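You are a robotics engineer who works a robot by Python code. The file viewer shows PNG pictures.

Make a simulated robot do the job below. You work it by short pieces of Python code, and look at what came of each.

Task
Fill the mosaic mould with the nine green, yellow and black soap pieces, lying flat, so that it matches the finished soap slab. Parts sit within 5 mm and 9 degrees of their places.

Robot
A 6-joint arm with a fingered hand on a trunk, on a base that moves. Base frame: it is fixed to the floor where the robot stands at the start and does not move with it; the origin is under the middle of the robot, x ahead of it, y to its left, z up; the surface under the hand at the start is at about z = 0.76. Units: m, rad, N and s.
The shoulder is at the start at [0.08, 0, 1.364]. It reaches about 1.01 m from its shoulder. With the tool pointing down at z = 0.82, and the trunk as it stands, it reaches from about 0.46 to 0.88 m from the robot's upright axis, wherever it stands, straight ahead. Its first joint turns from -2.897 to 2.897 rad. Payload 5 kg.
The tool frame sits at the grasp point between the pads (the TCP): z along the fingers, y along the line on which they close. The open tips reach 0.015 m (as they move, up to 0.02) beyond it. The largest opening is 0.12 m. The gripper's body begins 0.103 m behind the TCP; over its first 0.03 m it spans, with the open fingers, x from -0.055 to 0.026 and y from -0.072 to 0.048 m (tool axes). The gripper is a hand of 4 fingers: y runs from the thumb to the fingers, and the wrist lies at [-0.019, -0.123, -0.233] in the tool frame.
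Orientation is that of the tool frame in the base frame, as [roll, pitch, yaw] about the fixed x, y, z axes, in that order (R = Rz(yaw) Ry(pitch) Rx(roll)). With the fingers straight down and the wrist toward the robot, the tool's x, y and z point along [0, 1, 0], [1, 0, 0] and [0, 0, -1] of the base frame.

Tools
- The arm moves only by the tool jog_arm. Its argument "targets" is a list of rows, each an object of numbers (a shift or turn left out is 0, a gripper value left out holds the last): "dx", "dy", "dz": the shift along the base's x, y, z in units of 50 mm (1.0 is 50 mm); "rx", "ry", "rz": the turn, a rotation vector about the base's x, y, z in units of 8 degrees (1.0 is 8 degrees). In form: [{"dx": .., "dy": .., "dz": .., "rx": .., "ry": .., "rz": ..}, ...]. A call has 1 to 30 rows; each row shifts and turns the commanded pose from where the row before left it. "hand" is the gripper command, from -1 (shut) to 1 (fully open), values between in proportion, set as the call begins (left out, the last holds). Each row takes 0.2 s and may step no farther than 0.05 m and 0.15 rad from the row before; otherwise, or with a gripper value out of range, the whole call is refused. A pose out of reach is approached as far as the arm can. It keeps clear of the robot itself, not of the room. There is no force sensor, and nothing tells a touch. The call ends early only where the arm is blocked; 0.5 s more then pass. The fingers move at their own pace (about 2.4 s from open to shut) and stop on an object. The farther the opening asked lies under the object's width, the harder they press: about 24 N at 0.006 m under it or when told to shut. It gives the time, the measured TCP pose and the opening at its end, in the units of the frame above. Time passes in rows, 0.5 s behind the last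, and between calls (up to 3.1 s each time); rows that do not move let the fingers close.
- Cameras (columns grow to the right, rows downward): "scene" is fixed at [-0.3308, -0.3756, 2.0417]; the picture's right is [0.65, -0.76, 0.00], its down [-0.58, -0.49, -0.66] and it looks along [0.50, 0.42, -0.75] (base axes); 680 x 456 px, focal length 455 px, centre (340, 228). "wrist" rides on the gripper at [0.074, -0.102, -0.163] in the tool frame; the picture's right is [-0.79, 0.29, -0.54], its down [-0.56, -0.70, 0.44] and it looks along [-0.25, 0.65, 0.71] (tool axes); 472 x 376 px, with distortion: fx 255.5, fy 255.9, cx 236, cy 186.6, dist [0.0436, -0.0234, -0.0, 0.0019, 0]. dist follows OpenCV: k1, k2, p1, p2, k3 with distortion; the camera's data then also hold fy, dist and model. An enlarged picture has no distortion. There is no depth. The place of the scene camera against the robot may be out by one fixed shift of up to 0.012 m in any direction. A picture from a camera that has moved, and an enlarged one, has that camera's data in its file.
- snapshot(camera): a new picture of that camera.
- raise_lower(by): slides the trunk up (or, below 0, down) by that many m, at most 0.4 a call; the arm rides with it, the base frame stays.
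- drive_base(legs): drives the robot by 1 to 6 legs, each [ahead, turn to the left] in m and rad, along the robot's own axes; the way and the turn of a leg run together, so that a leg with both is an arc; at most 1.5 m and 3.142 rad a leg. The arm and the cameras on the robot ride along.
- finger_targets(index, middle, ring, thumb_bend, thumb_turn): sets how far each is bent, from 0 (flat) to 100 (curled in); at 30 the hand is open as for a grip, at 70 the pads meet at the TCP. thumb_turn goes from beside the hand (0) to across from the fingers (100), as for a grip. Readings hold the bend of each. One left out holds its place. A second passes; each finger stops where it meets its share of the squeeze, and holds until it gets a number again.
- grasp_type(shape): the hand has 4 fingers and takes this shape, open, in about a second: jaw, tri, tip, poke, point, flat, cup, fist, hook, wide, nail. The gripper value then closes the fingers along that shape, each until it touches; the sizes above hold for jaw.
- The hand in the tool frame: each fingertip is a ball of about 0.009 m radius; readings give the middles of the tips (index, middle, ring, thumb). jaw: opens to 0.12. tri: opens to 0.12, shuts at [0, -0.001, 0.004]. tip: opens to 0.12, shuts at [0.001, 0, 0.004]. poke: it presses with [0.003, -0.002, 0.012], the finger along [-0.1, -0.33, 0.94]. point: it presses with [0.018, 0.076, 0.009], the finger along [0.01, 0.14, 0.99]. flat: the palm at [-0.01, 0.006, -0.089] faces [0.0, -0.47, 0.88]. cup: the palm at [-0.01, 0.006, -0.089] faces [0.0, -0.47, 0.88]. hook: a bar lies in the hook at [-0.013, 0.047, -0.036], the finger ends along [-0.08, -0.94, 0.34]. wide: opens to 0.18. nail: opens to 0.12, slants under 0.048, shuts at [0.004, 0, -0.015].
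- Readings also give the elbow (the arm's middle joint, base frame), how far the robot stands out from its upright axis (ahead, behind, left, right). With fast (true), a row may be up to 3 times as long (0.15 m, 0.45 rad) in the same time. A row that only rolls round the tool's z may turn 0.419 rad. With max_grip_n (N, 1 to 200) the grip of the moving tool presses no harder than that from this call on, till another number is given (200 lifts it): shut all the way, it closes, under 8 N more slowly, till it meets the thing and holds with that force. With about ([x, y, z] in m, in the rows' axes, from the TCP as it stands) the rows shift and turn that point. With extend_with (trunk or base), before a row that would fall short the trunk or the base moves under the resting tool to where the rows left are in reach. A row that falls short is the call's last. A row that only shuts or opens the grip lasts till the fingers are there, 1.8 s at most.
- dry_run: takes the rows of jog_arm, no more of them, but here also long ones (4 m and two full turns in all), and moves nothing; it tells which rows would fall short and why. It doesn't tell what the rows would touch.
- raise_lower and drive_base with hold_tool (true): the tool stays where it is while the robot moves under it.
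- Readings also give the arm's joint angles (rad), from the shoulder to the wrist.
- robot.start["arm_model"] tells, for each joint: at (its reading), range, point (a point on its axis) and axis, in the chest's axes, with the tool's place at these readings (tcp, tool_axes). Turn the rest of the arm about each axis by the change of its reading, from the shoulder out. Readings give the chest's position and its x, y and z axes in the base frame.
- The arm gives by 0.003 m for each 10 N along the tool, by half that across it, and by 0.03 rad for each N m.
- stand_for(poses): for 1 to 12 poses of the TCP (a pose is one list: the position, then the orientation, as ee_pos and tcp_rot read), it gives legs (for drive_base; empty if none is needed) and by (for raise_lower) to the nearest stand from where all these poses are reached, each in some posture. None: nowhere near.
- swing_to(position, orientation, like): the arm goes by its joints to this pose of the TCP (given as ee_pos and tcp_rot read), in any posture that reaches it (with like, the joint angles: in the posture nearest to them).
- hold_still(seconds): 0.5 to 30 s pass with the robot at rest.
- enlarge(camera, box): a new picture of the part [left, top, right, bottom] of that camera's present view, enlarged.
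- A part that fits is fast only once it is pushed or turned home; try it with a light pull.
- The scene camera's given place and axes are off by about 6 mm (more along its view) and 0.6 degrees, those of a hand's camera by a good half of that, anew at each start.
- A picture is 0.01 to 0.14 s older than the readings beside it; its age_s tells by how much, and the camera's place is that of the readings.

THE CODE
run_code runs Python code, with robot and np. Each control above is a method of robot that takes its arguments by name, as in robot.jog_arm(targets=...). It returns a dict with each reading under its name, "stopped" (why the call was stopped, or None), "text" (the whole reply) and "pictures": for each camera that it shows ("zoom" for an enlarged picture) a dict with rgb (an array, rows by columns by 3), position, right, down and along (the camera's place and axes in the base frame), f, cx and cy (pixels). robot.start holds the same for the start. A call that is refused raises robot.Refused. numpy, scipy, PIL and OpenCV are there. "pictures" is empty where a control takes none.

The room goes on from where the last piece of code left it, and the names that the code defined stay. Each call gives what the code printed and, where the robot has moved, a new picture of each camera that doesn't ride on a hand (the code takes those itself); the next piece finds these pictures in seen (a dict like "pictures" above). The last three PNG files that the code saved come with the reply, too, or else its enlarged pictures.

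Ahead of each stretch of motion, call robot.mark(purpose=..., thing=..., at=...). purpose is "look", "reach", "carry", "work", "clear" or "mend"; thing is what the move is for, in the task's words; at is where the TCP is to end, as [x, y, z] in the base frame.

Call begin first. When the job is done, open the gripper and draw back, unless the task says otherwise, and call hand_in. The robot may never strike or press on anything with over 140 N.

Request:
begin()

```text
The code runs in /workdir/runs/start0.
time_s: 0.0
ee_pos: [0.6832, 0.2066, 1.1477]
tcp_rot: [3.139, -0.001, 1.569]
opening: 0.1194
shape: jaw
bend: [30.0, 30.0, 30.0, 30.0, 97.0]
fingertips: [[0.0075, 0.0677, 0.0041], [-0.0135, 0.0684, 0.0047], [-0.0349, 0.0688, -0.0003], [0.0004, -0.069, 0.0022]]
joint angles: [-0.372, 0.785, 0.0, 1.841, -0.243, -2.004, 0.199]
elbow: [0.374, 0.1162, 1.1011]
trunk travel left (down, up): [-0.643, 0.197]
robot x, y, heading: [-0.0001, 0.0034, -0.001]
stands out: [0.776, 0.296, 0.338, 0.338]
chest position: [-0.0009, 0.0008, 1.3643]
chest axes: [[1.0, 0.0, -0.0001], [0.0, 1.0, -0.0001], [0.0001, 0.0001, 1.0]]
at 0 s; pictures: scene
```

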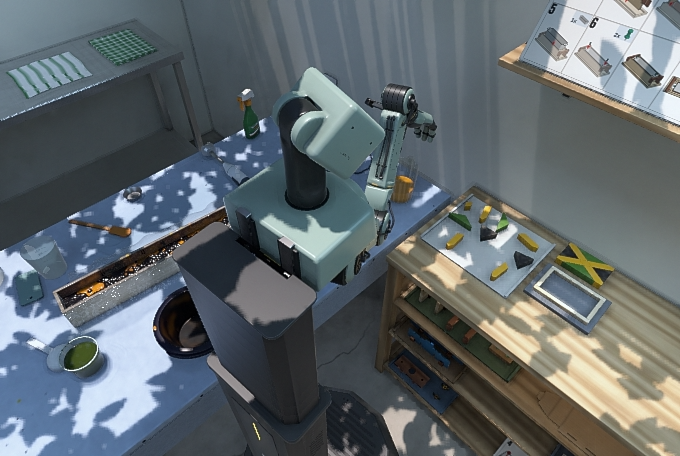

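```python
print(robot.start.keys())
print({k:v for k,v in robot.start.items() if k not in ('pictures',)})
from PIL import Image
def sv(p,name): Image.fromarray(p['rgb']).save(name)
r=robot.enlarge(camera='scene',box=[410,180,630,345])
z=r['pictures']['zoom']; print({k:v for k,v in z.items() if k!='rgb'}, z['rgb'].shape)
sv(z,'z0.png')
r=robot.snapshot(camera='wrist')
w=r['pictures']['wrist']; print({k:v for k,v in w.items() if k!='rgb'})
sv(w,'w0.png')
```

```text
dict_keys(['stopped', 'text', 'time_s', 'ee_pos', 'tcp_rot', 'opening', 'shape', 'bend', 'fingertips', 'joint angles', 'elbow', 'trunk travel left (down, up)', 'robot x, y, heading', 'stands out', 'chest position', 'chest axes', 'pictures', 'arm_model'])
{'stopped': None, 'text': 'time_s: 0.0\nee_pos: [0.6832, 0.2066, 1.1477]\ntcp_rot: [3.139, -0.001, 1.569]\nopening: 0.1194\nshape: jaw\nbend: [30.0, 30.0, 30.0, 30.0, 97.0]\nfingertips: [[0.0075, 0.0677, 0.0041], [-0.0135, 0.0684, 0.0047], [-0.0349, 0.0688, -0.0003], [0.0004, -0.069, 0.0022]]\njoint angles: [-0.372, 0.785, 0.0, 1.841, -0.243, -2.004, 0.199]\nelbow: [0.374, 0.1162, 1.1011]\ntrunk travel left (down, up): [-0.643, 0.197]\nrobot x, y, heading: [-0.0001, 0.0034, -0.001]\nstands out: [0.776, 0.296, 0.338, 0.338]\nchest position: [-0.0009, 0.0008, 1.3643]\nchest axes: [[1.0, 0.0, -0.0001], [0.0, 1.0, -0.0001], [0.0001, 0.0001, 1.0]]', 'time_s': 0.0, 'ee_pos': [0.6832, 0.2066, 1.1477], 'tcp_rot': [3.139, -0.001, 1.569], 'opening': 0.1194, 'shape': 'jaw', 'bend': [30.0, 30.0, 30.0, 30.0, 97.0], 'fingertips': [[0.0075, 0.0677, 0.0041], [-0.0135, 0.0684, 0.0047], [-0.0349, 0.0688, -0.0003], [0.0004, -0.069, 0.0022]], 'joint angles': [-0.372, 0.785, 0.0, 1.841, -0.243, -2.004, 0.199], 'elbow': [0.374, 0.1162, 1.1011], 'trunk travel left (down, up)': [-0.643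, 0.197], 'robot x, y, heading': [-0.0001, 0.0034, -0.001], 'stands out': [0.776, 0.296, 0.338, 0.338], 'chest position': [-0.0009, 0.0008, 1.3643], 'chest axes': [[1.0, 0.0, -0.0001], [0.0, 1.0, -0.0001], [0.0001, 0.0001, 1.0]], 'arm_model': {'at': [-0.37158, 0.78557, 0.0, 1.84115, -0.24278, -2.00329, 0.19897], 'range': [[-2.86234, 2.86234], [-1.15192, 2.16421], [0.0, 0.0], [0.03491, 2.56563], [-2.86234, 2.86234], [-2.00713, 2.00713], [-3.00197, 3.00197]], 'point': [[0.0798, -0.0001, 0.1051], [0.0799, -0.0001, 0.0001], [0.1603, 0.0313, -0.0863], [0.3737, 0.1144, -0.2603], [0.4549, 0.1461, -0.1847], [0.5609, 0.1874, 0.0165], [0.6031, 0.1874, -0.0394]], 'axis': [[0.0001, 0.0001, -1.0], [0.3631, -0.9317, 0.0], [0.0, 0.0, 0.0], [0.3631, -0.9317, 0.0], [0.4586, 0.1787, 0.8705], [0.1576, -0.9804, 0.1183], [0.6018, 0.0004, -0.7986]], 'slides': [False, False, False, False, False, False, False], 'tcp': [0.6839, 0.207, -0.2165], 'tool_axes': [[0.0003, 1.0, 0.0007], [1.0, -0.0003, 0.0], [0.0, 0.0007, -1.0]]}}
{'position': array([-0.3308, -0.3756,  2.0417]), 'right': array([ 0.6453, -0.7639,  0.    ]), 'down': array([-0.5754, -0.486 , -0.6578]), 'along': array([ 0.5025,  0.4245, -0.7532]), 'f': 1257.9, 'cx': -157.5, 'cy': 132.7, 'age_s': 0.08} (456, 680, 3)
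{'position': array([0.5803, 0.2807, 1.3095]), 'right': array([ 0.2887, -0.7902,  0.5407]), 'down': array([-0.7006, -0.5593, -0.4432]), 'along': array([ 0.6525, -0.2508, -0.715 ]), 'f': 255.5, 'cx': 236.0, 'cy': 186.6, 'fy': 255.9, 'dist': array([ 0.0436, -0.0234, -0.    ,  0.0019,  0.    ]), 'model': 'radial', 'age_s': 0.038}
at 0 s; pictures: z0.png, w0.png
```

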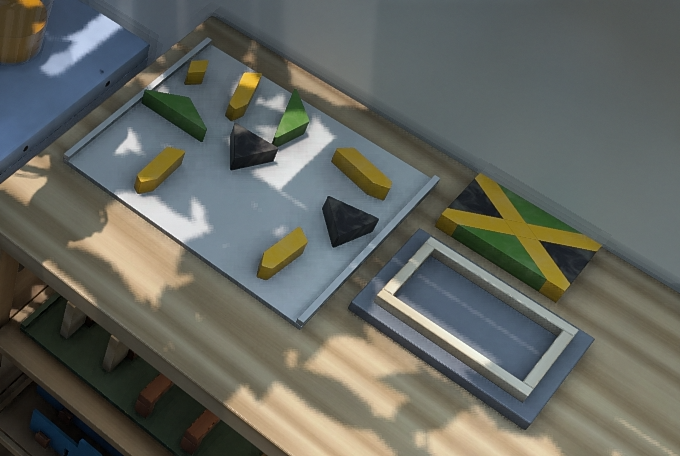

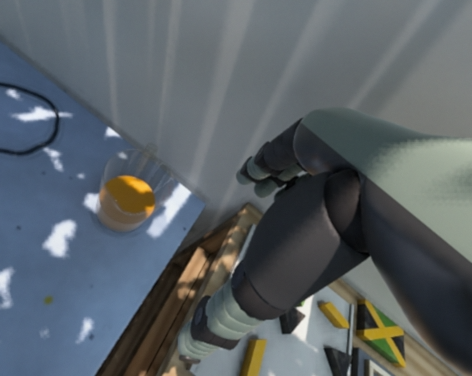

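```python
Z={}
for n,b in dict(a=[440,192,553,268],b=[470,222,583,298],c=[515,232,628,338]).items():
    r=robot.enlarge(camera='scene',box=b)
    z=r['pictures']['zoom']; Z[n]=z
    print({k:v for k,v in z.items() if k!='rgb'}, z['rgb'].shape)
    im=Image.fromarray(z['rgb']); im=im.resize((im.width*2,im.height*2),Image.LANCZOS); im.save(f'z{n}.png')
```

```text
{'position': array([-0.3308, -0.3756,  2.0417]), 'right': array([ 0.6453, -0.7639,  0.    ]), 'down': array([-0.5754, -0.486 , -0.6578]), 'along': array([ 0.5025,  0.4245, -0.7532]), 'f': 2731.0, 'cx': -599.0, 'cy': 216.0, 'age_s': 0.08} (456, 680, 3)
{'position': array([-0.3308, -0.3756,  2.0417]), 'right': array([ 0.6453, -0.7639,  0.    ]), 'down': array([-0.5754, -0.486 , -0.6578]), 'along': array([ 0.5025,  0.4245, -0.7532]), 'f': 2731.0, 'cx': -779.0, 'cy': 36.0, 'age_s': 0.08} (456, 680, 3)
{'position': array([-0.3308, -0.3756,  2.0417]), 'right': array([ 0.6453, -0.7639,  0.    ]), 'down': array([-0.5754, -0.486 , -0.6578]), 'along': array([ 0.5025,  0.4245, -0.7532]), 'f': 1958.0, 'cx': -655.9, 'cy': -17.2, 'age_s': 0.08} (456, 680, 3)
at 0 s; pictures: za.png, zb.png, zc.png
```

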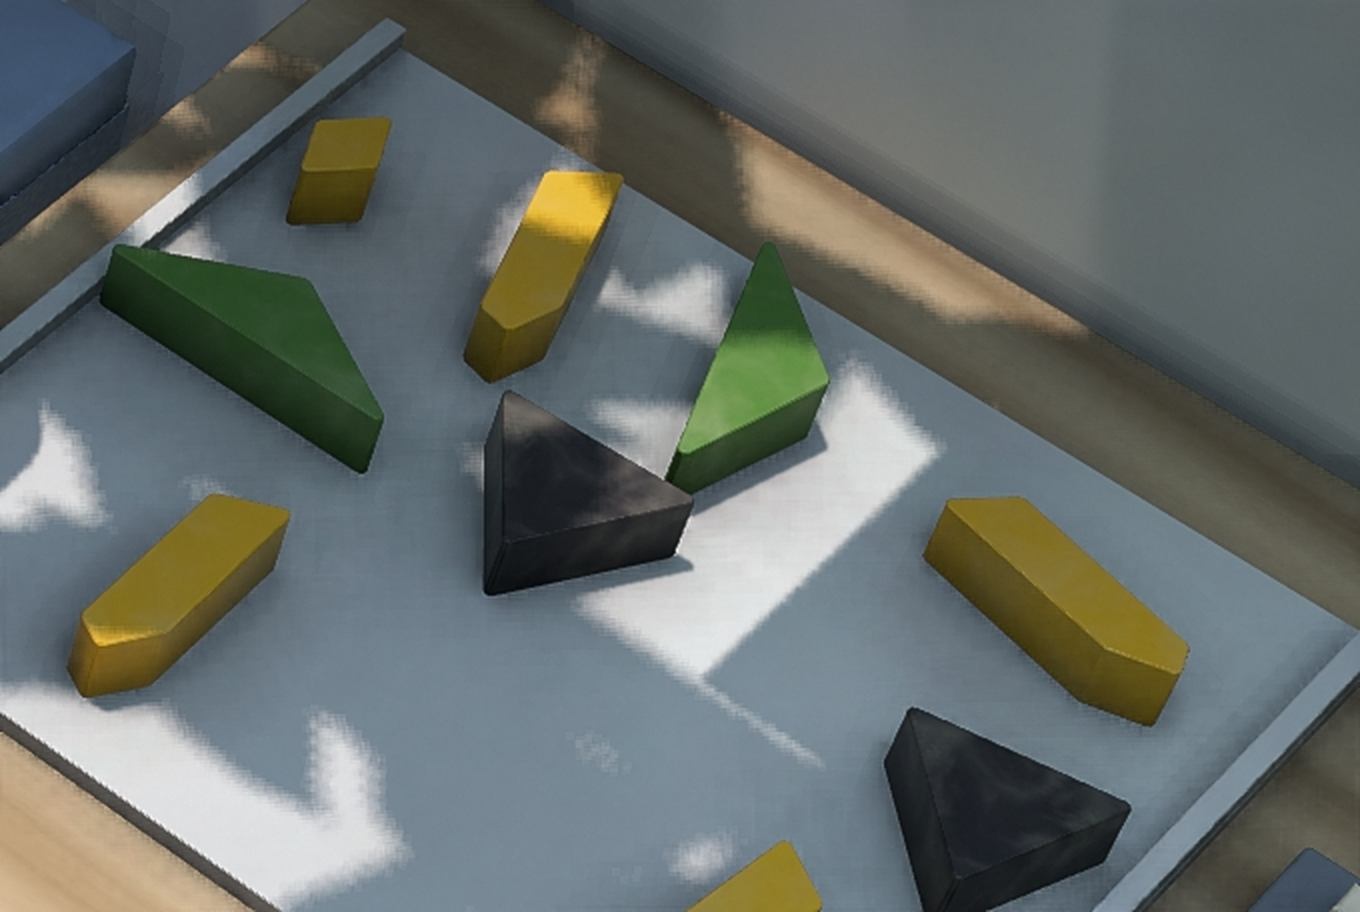

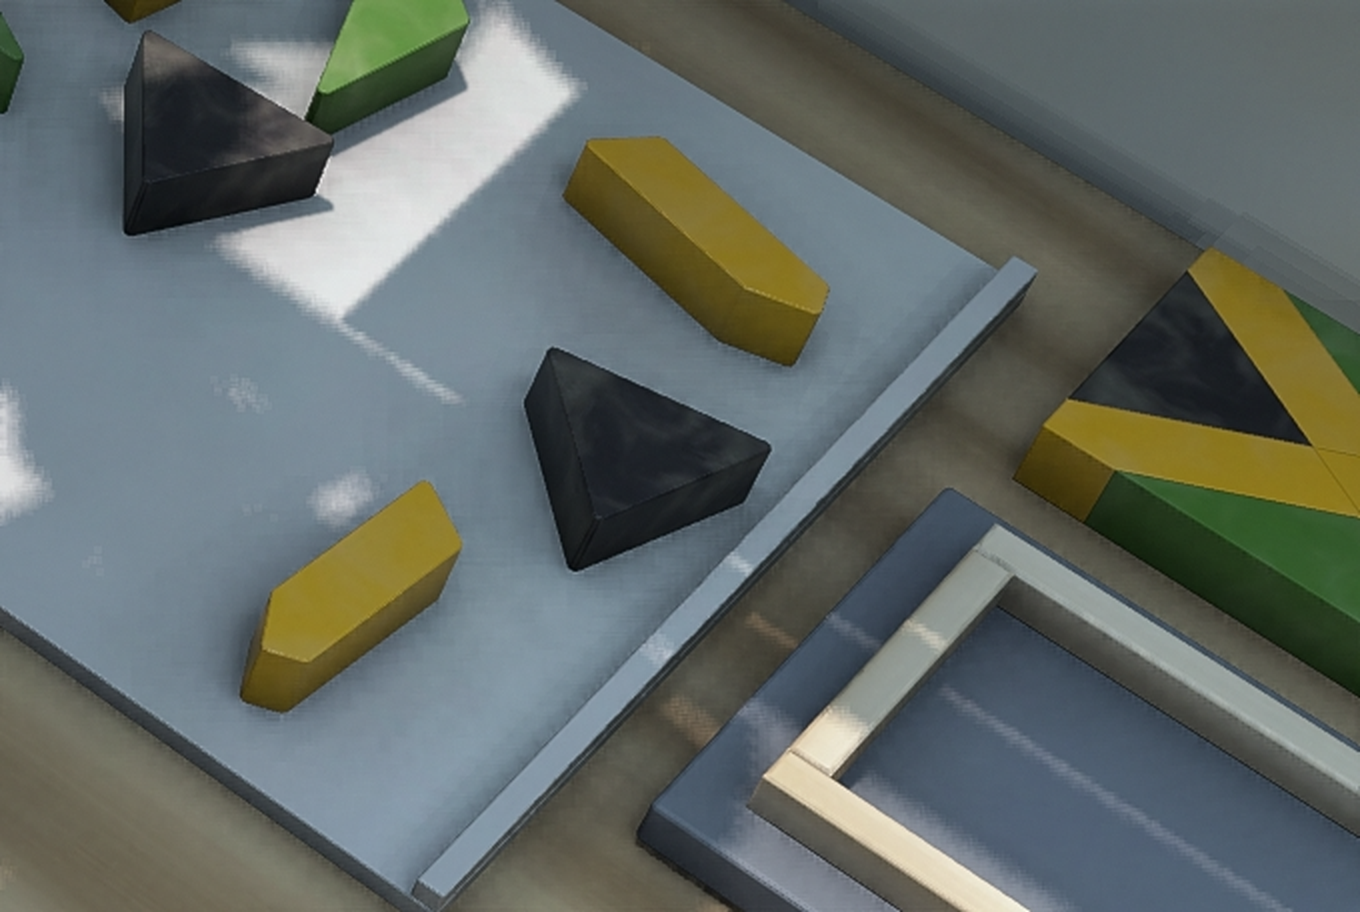

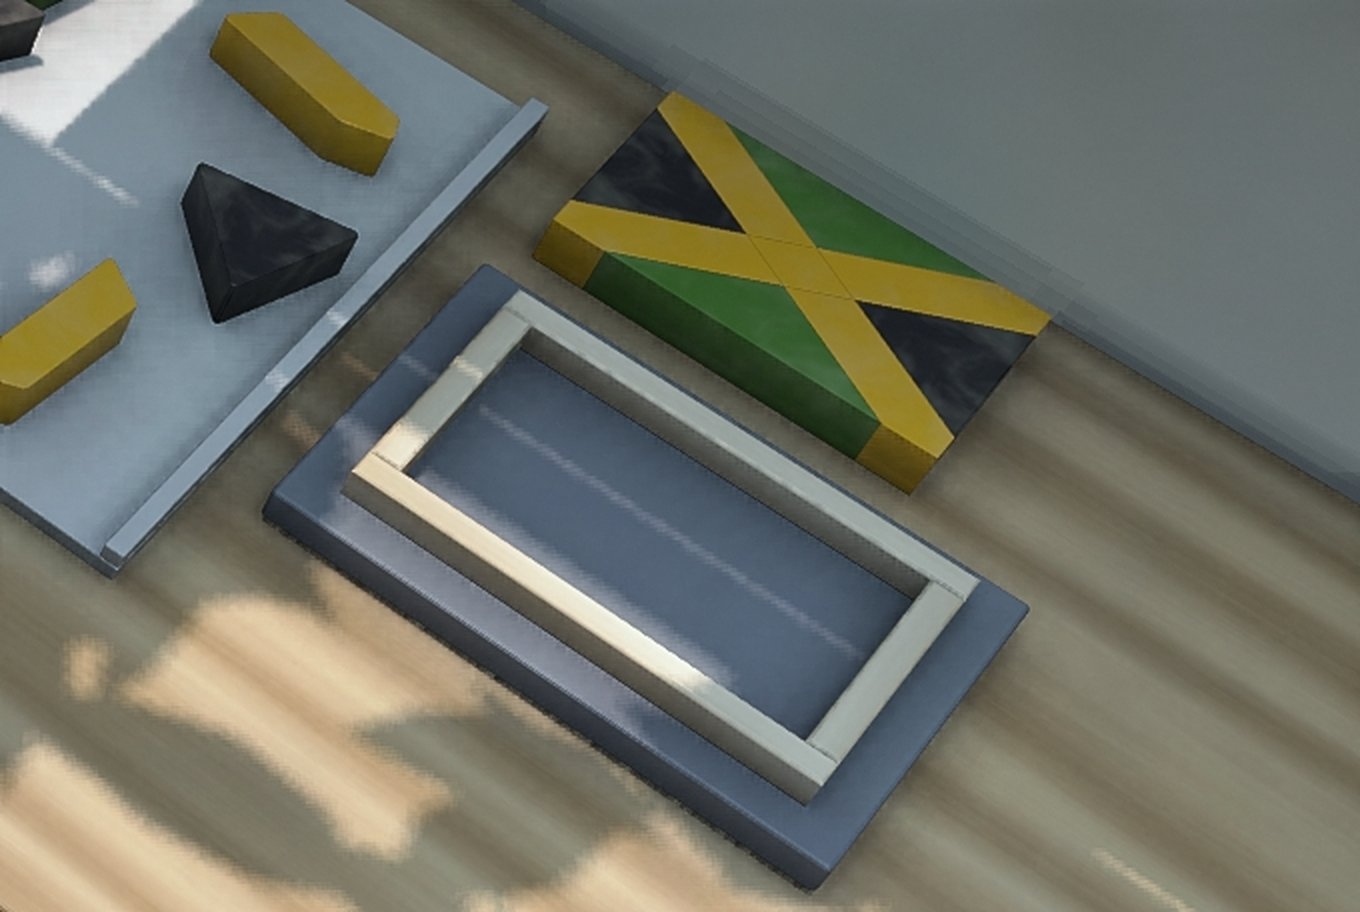

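```python
import cv2
from scipy.spatial.transform import Rotation as Rot
from scipy.optimize import least_squares
np.set_printoptions(precision=4,suppress=True,linewidth=160)
def ray(c,uv,s=1):
    u,v=np.array(uv,float)/s
    if 'dist' in c and c.get('dist') is not None:
        K=np.array([[c['f'],0,c['cx']],[0,c.get('fy',c['f']),c['cy']],[0,0,1]])
        x,y=cv2.undistortPoints(np.array([[[u,v]]]),K,np.array(c['dist']))[0,0]
    else:
        x,y=(u-c['cx'])/c['f'],(v-c['cy'])/c['f']
    d=x*np.array(c['right'])+y*np.array(c['down'])+np.array(c['along'])
    return np.array(c['position']),d/np.linalg.norm(d)
def unp(c,uv,z,s=1):
    o,d=ray(c,uv,s); return o+d*(z-o[2])/d[2]
def proj(c,P):
    P=np.atleast_2d(P)-np.array(c['position'])
    X=np.stack([P@c['right'],P@c['down'],P@c['along']],1)
    x=X[:,0]/X[:,2]; y=X[:,1]/X[:,2]
    if 'dist' in c and c.get('dist') is not None:
        k1,k2,p1,p2,k3=c['dist']; r2=x*x+y*y; g=1+k1*r2+k2*r2*r2+k3*r2**3
        x,y=x*g+2*p1*x*y+p2*(r2+2*x*x), y*g+p1*(r2+2*y*y)+2*p2*x*y
    return np.stack([c['f']*x+c['cx'],c.get('fy',c['f'])*y+c['cy']],1)
def height(c,top,bot,zb,s=2):
    P=unp(c,bot,zb,s)
    f=lambda h:(proj(c,P+[0,0,h[0]])[0]*s-np.array(top))
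    r=least_squares(f,[0.02]); return P,r.x[0],r.fun
c=Z['c']
print('slab',height(c,(553,219),(533,257),0.76),height(c,(938,457),(910,493),0.76))
print('base',height(c,(272,494),(263,514),0.76),height(c,(829,872),(816,890),0.76))
print('wall',height(c,(353,471),(342,493),0.772),height(c,(823,784),(806,805),0.772))
print('tray',height(c,(120,562),(113,578),0.76))
a=Z['a']
print('pieces',height(a,(383,418),(365,473),0.765),height(a,(507,543),(490,595),0.765),height(a,(1175,675),(1152,725),0.765))
for p in [(553,219),(938,457),(1050,318),(674,92)]: print('slab',unp(c,p,0.785,2))
for p in [(402,470),(532,327),(932,579),(806,740)]: print('in',unp(c,p,0.787,2))
for p in [(353,471),(519,291),(980,579),(823,784)]: print('out',unp(c,p,0.787,2))
```

```text
slab (array([ 0.8894, -0.3301,  0.76  ]), np.float64(0.024777265736602626), array([1.6324, 0.9624])) (array([ 0.8738, -0.4888,  0.76  ]), np.float64(0.024991493927859244), array([-0.3895, -0.2992]))
base (array([ 0.7024, -0.3009,  0.76  ]), np.float64(0.013367171707434448), array([1.3589, 0.7452])) (array([ 0.6812, -0.5242,  0.76  ]), np.float64(0.012593050740354998), array([1.1847, 1.01  ]))
wall (array([ 0.7213, -0.3206,  0.772 ]), np.float64(0.014670209028092856), array([1.0335, 0.5908])) (array([ 0.7031, -0.5074,  0.772 ]), np.float64(0.01516882595936017), array([-0.0339, -0.0278]))
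tray (array([ 0.6383, -0.27  ,  0.76  ]), np.float64(0.010963486345818932), array([0.7388, 0.3749]))
pieces (array([ 0.8191, -0.035 ,  0.765 ]), np.float64(0.0256894022084702), array([0.0058, 0.0019])) (array([ 0.8004, -0.0883,  0.765 ]), np.float64(0.024180901980102334), array([1.6423, 0.6017])) (array([ 0.8824, -0.2626,  0.765 ]), np.float64(0.02312974264526308), array([2.3418, 1.2291]))
slab [ 0.8893 -0.3294  0.785 ]
slab [ 0.8737 -0.4889  0.785 ]
slab [ 0.9685 -0.4993  0.785 ]
slab [ 0.9855 -0.3408  0.785 ]
in [ 0.7335 -0.3343  0.787 ]
in [ 0.8304 -0.3448  0.787 ]
in [ 0.8153 -0.5065  0.787 ]
in [ 0.7171 -0.496   0.787 ]
out [ 0.721  -0.3202  0.787 ]
out [ 0.8439 -0.3337  0.787 ]
out [ 0.8269 -0.5202  0.787 ]
out [ 0.7032 -0.5073  0.787 ]
at 0 s; pictures: none, as the robot has not moved
```

```python
raw=dict(
D=('a',[(317,120),(391,117),(377,168),(302,170)]),
G1=('a',[(114,244),(309,279),(384,418)]),
YA=('a',[(546,171),(624,174),(561,308),(509,331),(481,307)]),
G2=('a',[(768,240),(829,381),(677,457)]),
K1=('a',[(506,390),(695,502),(504,543)]),
YB=('a',[(213,493),(291,511),(165,633),(97,646),(81,620)]),
YC=('a',[(947,499),(1024,497),(1190,648),(1177,676),(1106,648)]),
K2=('a',[(912,707),(1133,806),(957,880)]),
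YD=('b',[(428,480),(462,545),(308,662),(262,651),(272,593)]))
poly0={}
for n,(k,pts) in raw.items():
    P=np.array([unp(Z[k],p,0.79,2) for p in pts])[:,:2]; poly0[n]=P
    e=np.roll(P,-1,0)-P
    print(n,'c',P.mean(0),'len',np.linalg.norm(e,axis=1)*1000,'dir',np.degrees(np.arctan2(e[:,1],e[:,0])).round(1))
c=Z['c']
sl=dict(c0=(553,219),c1=(938,457),c2=(1050,318),c3=(674,92),a=(571,201),b=(657,109),k=(748,234),g=(607,253),g2=(882,423),ga=(783,285),ka=(855,298),gb=(817,248))
S={k:unp(c,p,0.785,2)[:2] for k,p in sl.items()}
o=(S['c0']+S['c1']+S['c2']+S['c3'])/4; ex=S['c1']-S['c0']+S['c2']-S['c3']; ex/=np.linalg.norm(ex); ey=np.array([-ex[1],ex[0]])
for k,p in S.items(): print(k,((p-o)@ex*1000).round(1),((p-o)@ey*1000).round(1))
r=robot.enlarge(camera='scene',box=[350,70,500,170]); Z['h']=r['pictures']['zoom']; Image.fromarray(Z['h']['rgb']).resize((1360,912),Image.LANCZOS).save('h.png')
r=robot.enlarge(camera='wrist',box=[230,240,420,376]); W0=r['pictures']['zoom']; print({k:v for k,v in W0.items() if k!='rgb'},W0['rgb'].shape); im=Image.fromarray(W0['rgb']); im.resize((im.width*2,im.height*2),Image.LANCZOS).save('w0z.png')
sc=robot.start['pictures']['scene']; Image.fromarray(sc['rgb']).resize((1360,912),Image.LANCZOS).save('s0.png')
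```

```text
D c [0.9155 0.0323] len [23.9912 24.2932 23.9995 23.8733] dir [ -46.6 -161.   132.3   18.5]
G1 c [0.8352 0.0142] len [ 60.3344  59.0037 101.4648] dir [ -64.1 -127.7   84.5]
YA c [ 0.9117 -0.04  ] len [24.5109 65.9877 20.5237 12.0415 66.905 ] dir [ -52.9 -169.   158.2   73.6   11.2]
G2 c [ 0.9161 -0.1108] len [ 59.4288  61.8236 102.4936] dir [-135.3  160.1   11.7]
K1 c [ 0.8345 -0.0895] len [65.5499 62.8622 62.5345] dir [-93.2 145.   28.1]
YB c [ 0.7221 -0.0184] len [23.3366 65.5934 21.3856 10.3615 68.3877] dir [-67.6 176.1 143.5  58.1  -3.7]
YC c [ 0.8935 -0.2289] len [23.4039 67.1383 12.5465 20.7383 65.8055] dir [ -47.9 -110.2 -172.8   99.7   69.2]
K2 c [ 0.8057 -0.2428] len [65.1961 63.1084 62.5422] dir [-83.5 154.8  37.3]
YD c [ 0.7035 -0.203 ] len [23.2858 66.1604 12.5377 21.0458 66.354 ] dir [-129.6  167.6  112.9   20.3  -13.2]
c0 -80.7 -48.5
c1 79.6 -47.7
c2 80.3 47.7
c3 -79.1 48.5
a -80.3 -34.8
b -79.6 34.9
k -22.5 1.0
g -57.1 -48.6
g2 57.4 -48.0
ga -0.6 -12.9
ka 22.2 1.6
gb 0.1 14.3
{'position': array([0.5803, 0.2807, 1.3095]), 'right': array([ 0.2887, -0.7902,  0.5407]), 'down': array([-0.7006, -0.5593, -0.4432]), 'along': array([ 0.6525, -0.2508, -0.715 ]), 'f': 647.2, 'cx': 15.4, 'cy': -101.0, 'age_s': 0.038} (376, 472, 3)
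at 0 s; pictures: h.png, w0z.png, s0.png
```

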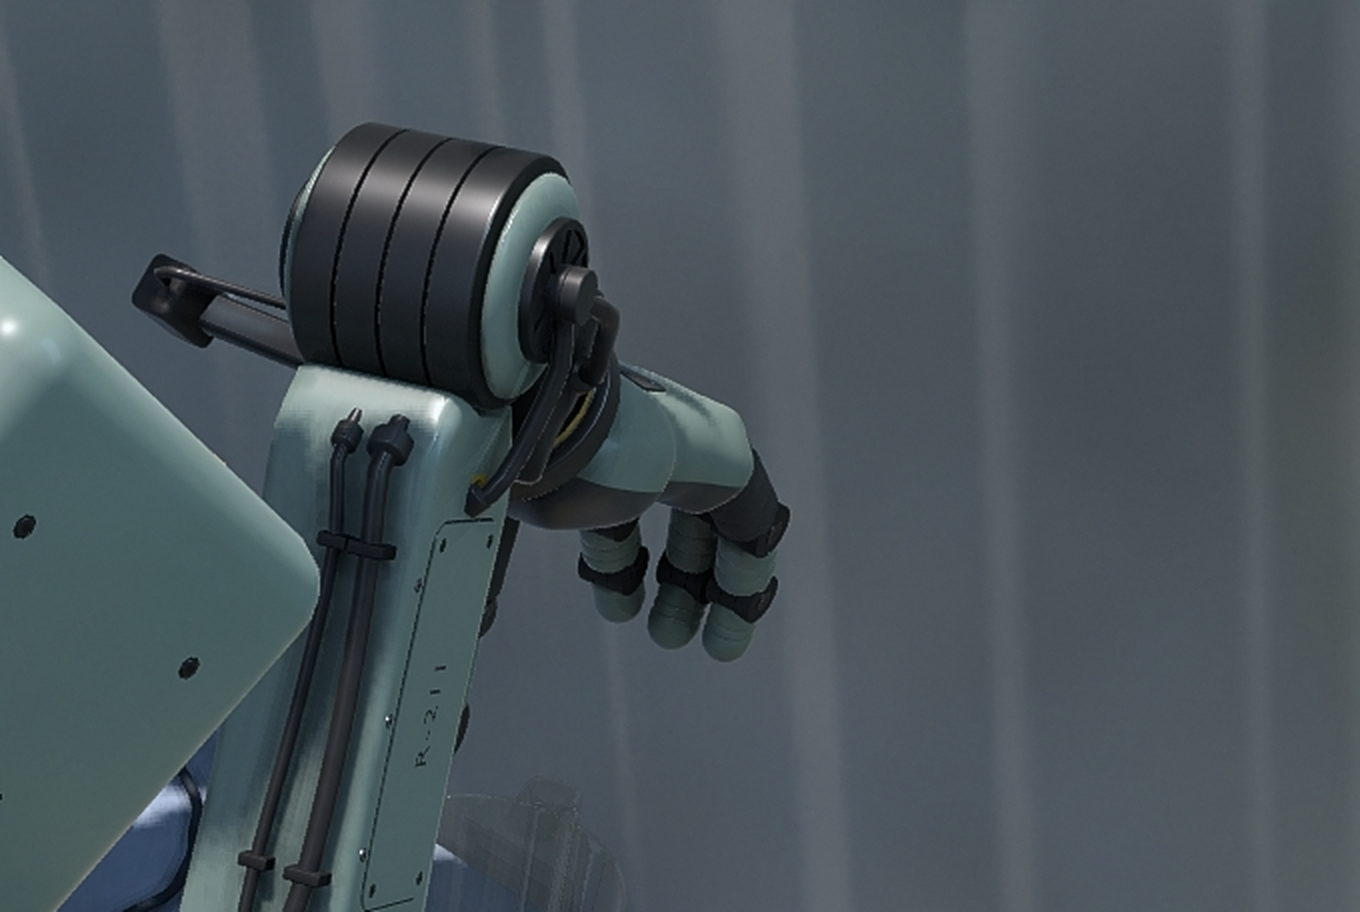

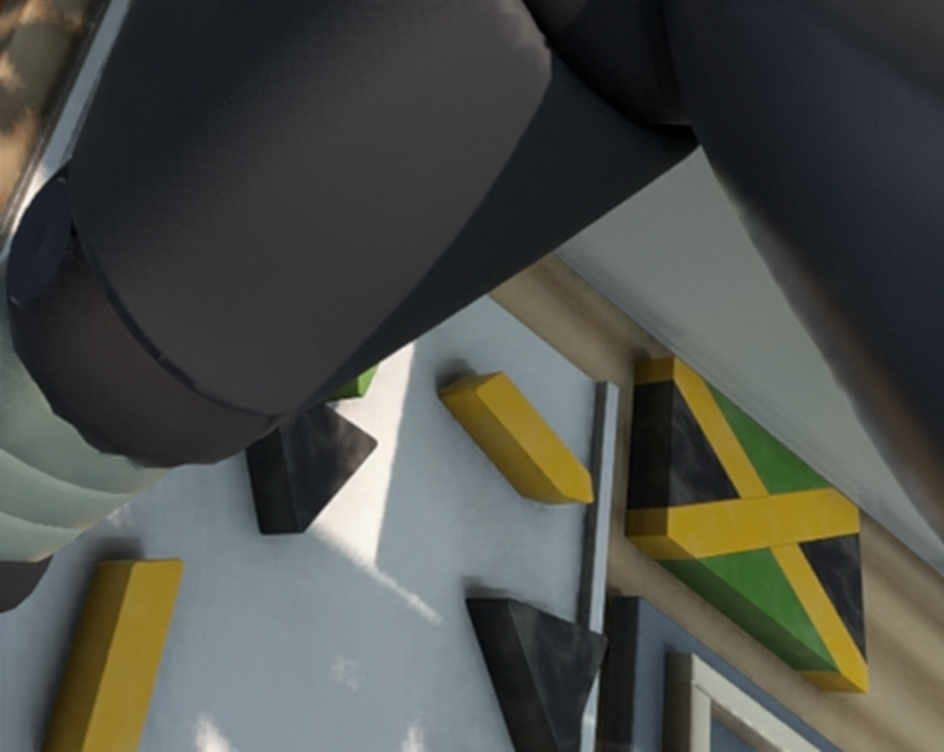

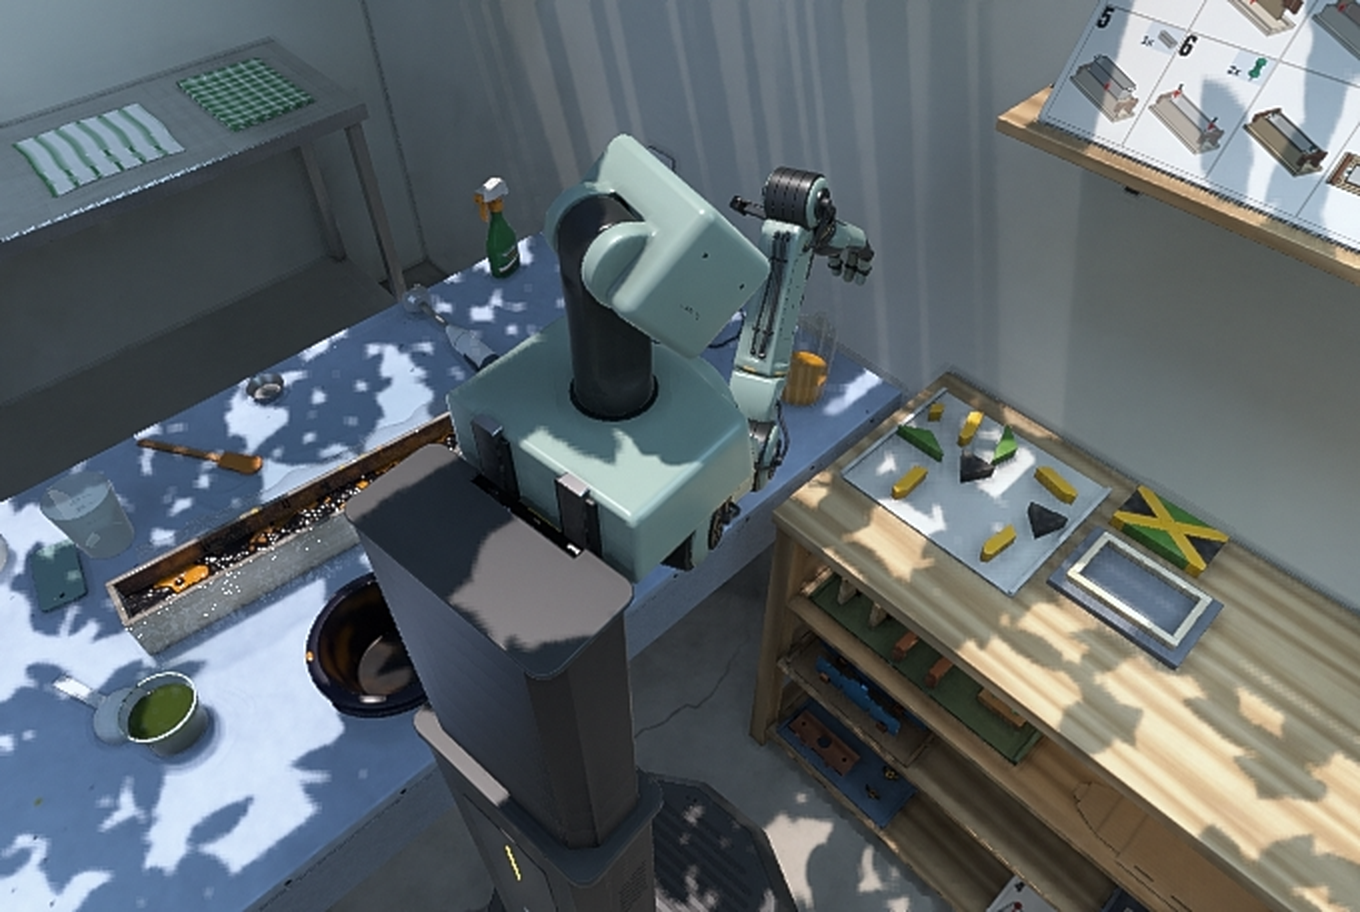

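```python
def tri(obs):
    A=np.zeros((3,3)); b=np.zeros(3); R=[]
    for c,uv,s in obs:
        o,d=ray(c,uv,s); M=np.eye(3)-np.outer(d,d); A+=M; b+=M@o; R.append((o,M))
    P=np.linalg.solve(A,b); return P,[round(float(np.linalg.norm(M@(P-o))),4) for o,M in R]
for s_,w_ in [((553,219),(668,543)),((674,92),(675,357)),((1050,318),(860,508)),((938,457),(867,678))]:
    print(tri([(Z['c'],s_,2),(W0,w_,2)]))
print(tri([(Z['a'],(695,502),2),(W0,(377,442),2)]))
print(tri([(Z['a'],(504,543),2),(W0,(303,533),2)]))
print(tri([(Z['a'],(912,707),2),(W0,(513,598),2)]))
def Rrpy(r): return Rot.from_euler('xyz',r).as_matrix()
st=robot.start
R0=Rrpy(st['tcp_rot']); tips=np.array(st['fingertips'])@R0.T+st['ee_pos']
print(proj(Z['h'],tips)*2)
s0=st['pictures']['scene']
for n,p,z in [('bench FL',(772,512),.76),('bench BL',(948,371),.76),('bench front',(1300,912),.76),('bench back',(1360,612),.76),('blue corner',(905,388),.76),('blue front',(330,850),.76),('base',(770,840),0.25),('base',(700,782),0.25)]:
    print(n,unp(s0,p,z,2))
for z in [1.2,1.3,1.4,1.5,1.6]:
    print(z,unp(s0,(997,118),z,2),unp(s0,(1050,88),z,2),unp(s0,(1360,268),z,2))
```

```text
(array([ 0.8269, -0.3329,  0.8562]), [0.005, 0.005])
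(array([ 0.9237, -0.3436,  0.8542]), [0.0075, 0.0075])
(array([ 0.905 , -0.4937,  0.8577]), [0.0082, 0.0082])
(array([ 0.8179, -0.4846,  0.8555]), [0.0086, 0.0086])
(array([ 0.7929, -0.1378,  0.8578]), [0.0049, 0.0049])
(array([ 0.7429, -0.104 ,  0.8583]), [0.0045, 0.0045])
(array([ 0.7604, -0.2194,  0.8625]), [0.0056, 0.0056])
[[604.5787 541.6846]
 [654.928  565.6054]
 [708.6399 577.7315]
 [395.7031 734.3274]]
bench FL [0.5288 0.137  0.76  ]
bench BL [1.0517 0.0783 0.76  ]
bench front [ 0.4431 -0.7771  0.76  ]
bench back [ 0.9805 -0.7151  0.76  ]
blue corner [0.9525 0.1196 0.76  ]
blue front [-0.3241  0.2516  0.76  ]
base [ 0.2317 -0.1253  0.25  ]
base [0.2321 0.0479 0.25  ]
1.2 [1.225  0.1849 1.2   ] [1.3919 0.1607 1.2   ] [ 1.1734 -0.4379  1.2   ]
1.3 [1.0402 0.1183 1.3   ] [1.1872 0.097  1.3   ] [ 0.9947 -0.4305  1.3   ]
1.4 [0.8553 0.0517 1.4   ] [0.9825 0.0333 1.4   ] [ 0.816  -0.4231  1.4   ]
1.5 [ 0.6705 -0.0149  1.5   ] [ 0.7779 -0.0305  1.5   ] [ 0.6373 -0.4157  1.5   ]
1.6 [ 0.4857 -0.0815  1.6   ] [ 0.5732 -0.0942  1.6   ] [ 0.4586 -0.4083  1.6   ]
at 0 s; pictures: none, as the robot has not moved
```

```python
def camR(c): return np.stack([c['right'],c['down'],c['along']],1)
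def orth(R):
    U,_,V=np.linalg.svd(R); return U@V
def corr(c,d):
    "d: shift (3, camera axes), turn (3, camera axes)"
    R=orth(camR(c)); c2=dict(c); c2['position']=np.array(c['position'])+R@d[:3]
    R2=R@Rot.from_rotvec(d[3:6]).as_matrix(); c2['right'],c2['down'],c2['along']=R2.T; return c2
pairs=[('c',(553,219),(668,543)),('c',(674,92),(675,357)),('c',(1050,318),(860,508)),('c',(938,457),(867,678)),
 ('a',(695,502),(377,442)),('a',(504,543),(303,533)),('a',(912,707),(513,598)),('a',(1133,806),(606,636)),('a',(1177,676),(592,502)),('a',(1024,497),(499,372)),('a',(291,511),(183,560)),('c',(519,291),(693,655))]
tipobs=np.array([(620,597),(675,624),(728,636)])
def res(x):
    ds,dw=x[:6],x[6:12]; P=x[12:].reshape(-1,3); out=[]
    for i,(k,a_,w_) in enumerate(pairs):
        out+=list((proj(corr(Z[k],ds),P[i])[0]*2-a_)/2); out+=list((proj(corr(W0,dw),P[i])[0]*2-w_)/2)
    out+=list(((proj(corr(Z['h'],ds),tips[:3])*2-tipobs)/4).ravel())
    out+=list((P[:4,2]-P[:4,2].mean())/0.0005)+list((P[4:11,2]-P[4:11,2].mean())/0.0005)
    out+=list(ds/[.007,.007,.01,.008,.008,.008])+list(dw/[.002,.002,.003,.004,.004,.004])
    return np.array(out)
x0=np.r_[np.zeros(12),np.array([tri([(Z[k],a_,2),(W0,w_,2)])[0] for k,a_,w_ in pairs]).ravel()]
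r=least_squares(res,x0,x_scale=0.001); print(r.x[:12]); print(r.x[12:].reshape(-1,3)); print(r.fun.round(1))
ds=r.x[:6].copy(); dw=r.x[6:12].copy()
cov=np.linalg.inv(r.jac.T@r.jac); print(np.sqrt(np.diag(cov))[:15])
zb=r.x[12:].reshape(-1,3)[:4,2].mean()-0.024
s0c=corr(s0,ds)
for n,p,z in [('bench FL',(772,512),zb),('bench BL',(948,371),zb),('bench front',(1300,912),zb),('bench back',(1360,612),zb),('foot',(758,742),0),('blue corner',(905,388),.76),('blue front',(330,850),.76),('base',(770,840),0.25),('base',(700,782),0.25),('jug',(805,395),.76)]:
    print(n,unp(s0c,p,z,2))
for z in [1.3,1.35,1.4,1.45,1.5]:
    print(z,unp(s0c,(997,118),z,2),unp(s0c,(1050,88),z,2),unp(s0c,(1360,268),z,2))
```

```text
[-0.0005 -0.0074 -0.0045  0.0068 -0.0037 -0.0062  0.0013 -0.0005  0.0012  0.0006  0.0004  0.0024]
[[ 0.8263 -0.3181  0.872 ]
 [ 0.9201 -0.3279  0.8717]
 [ 0.9039 -0.4778  0.8719]
 [ 0.8171 -0.4681  0.8712]
 [ 0.7894 -0.1238  0.8783]
 [ 0.7406 -0.0905  0.8784]
 [ 0.7598 -0.205   0.8788]
 [ 0.7672 -0.2656  0.8784]
 [ 0.818  -0.2552  0.8785]
 [ 0.8514 -0.1938  0.8783]
 [ 0.7116 -0.0385  0.8782]
 [ 0.7794 -0.3224  0.8795]]
[-0.7  1.7  0.6 -1.6  0.1 -0.1 -0.1  0.1  0.3  0.2 -1.1  0.1  0.7 -2.2 -0.2  2.  -0.1 -0.3  0.3  0.3  0.4 -0.4 -0.6  0.5  0.5  0.4 -1.4 -0.1 -0.3  0.4  0.5
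 -0.5  0.1  0.  -0.3  0.  -0.5  0.2  1.1 -0.5 -0.4 -0.2  0.8  0.  -0.3  0.4  0.5 -0.4  0.9  0.3 -0.3 -0.4 -0.2 -0.3  0.6 -0.   0.5 -1.  -0.3 -0.1  0.8  0.1
  0.1 -0.3 -0.4 -0.1 -1.1 -0.4  0.9 -0.5 -0.8  0.6 -0.2  0.4  0.2  0.1  0.6]
[0.0059 0.0057 0.0092 0.0037 0.004  0.0035 0.0016 0.0018 0.0026 0.0037 0.0029 0.0035 0.0042 0.0034 0.0041]
bench FL [0.4855 0.1197 0.8477]
bench BL [0.982  0.0689 0.8477]
bench front [ 0.4087 -0.7419  0.8477]
bench back [ 0.917  -0.6809  0.8477]
foot [0.4879 0.0813 0.    ]
blue corner [0.9763 0.1421 0.76  ]
blue front [-0.3191  0.2631  0.76  ]
base [ 0.2464 -0.1114  0.25  ]
base [0.2458 0.0632 0.25  ]
jug [0.8276 0.2842 0.76  ]
1.3 [1.077  0.1452 1.3   ] [1.2295 0.1249 1.3   ] [ 1.0304 -0.4175  1.3   ]
1.35 [0.9832 0.1106 1.35  ] [1.1256 0.0917 1.35  ] [ 0.9397 -0.4146  1.35  ]
1.4 [0.8895 0.076  1.4   ] [1.0217 0.0585 1.4   ] [ 0.8491 -0.4117  1.4   ]
1.45 [0.7957 0.0414 1.45  ] [0.9178 0.0252 1.45  ] [ 0.7585 -0.4087  1.45  ]
1.5 [0.702  0.0069 1.5   ] [ 0.8138 -0.008   1.5   ] [ 0.6678 -0.4058  1.5   ]
at 0 s; pictures: none, as the robot has not moved
```

```python
def crop(c,box,s,name,gain=1.0):
    a=np.clip((c['rgb']/255.)**(1/gain)*255,0,255).astype(np.uint8)
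    im=Image.fromarray(a).crop(box); im.resize((im.width*s,im.height*s),Image.BICUBIC).save(name)
crop(Z['b'],(100,160,400,370),5,'c1.png',1.6)
for n,b in dict(m=[511,260,624,336],s=[530,230,643,306],t=[420,200,533,276]).items():
    Z[n]=robot.enlarge(camera='scene',box=b)['pictures']['zoom']
crop(Z['m'],(60,0,620,456),3,'c2.png',1.2)
crop(Z['a'],(30,40,430,310),4,'c3.png',1.5)
```

```text
at 0 s; pictures: c1.png, c2.png, c3.png
```

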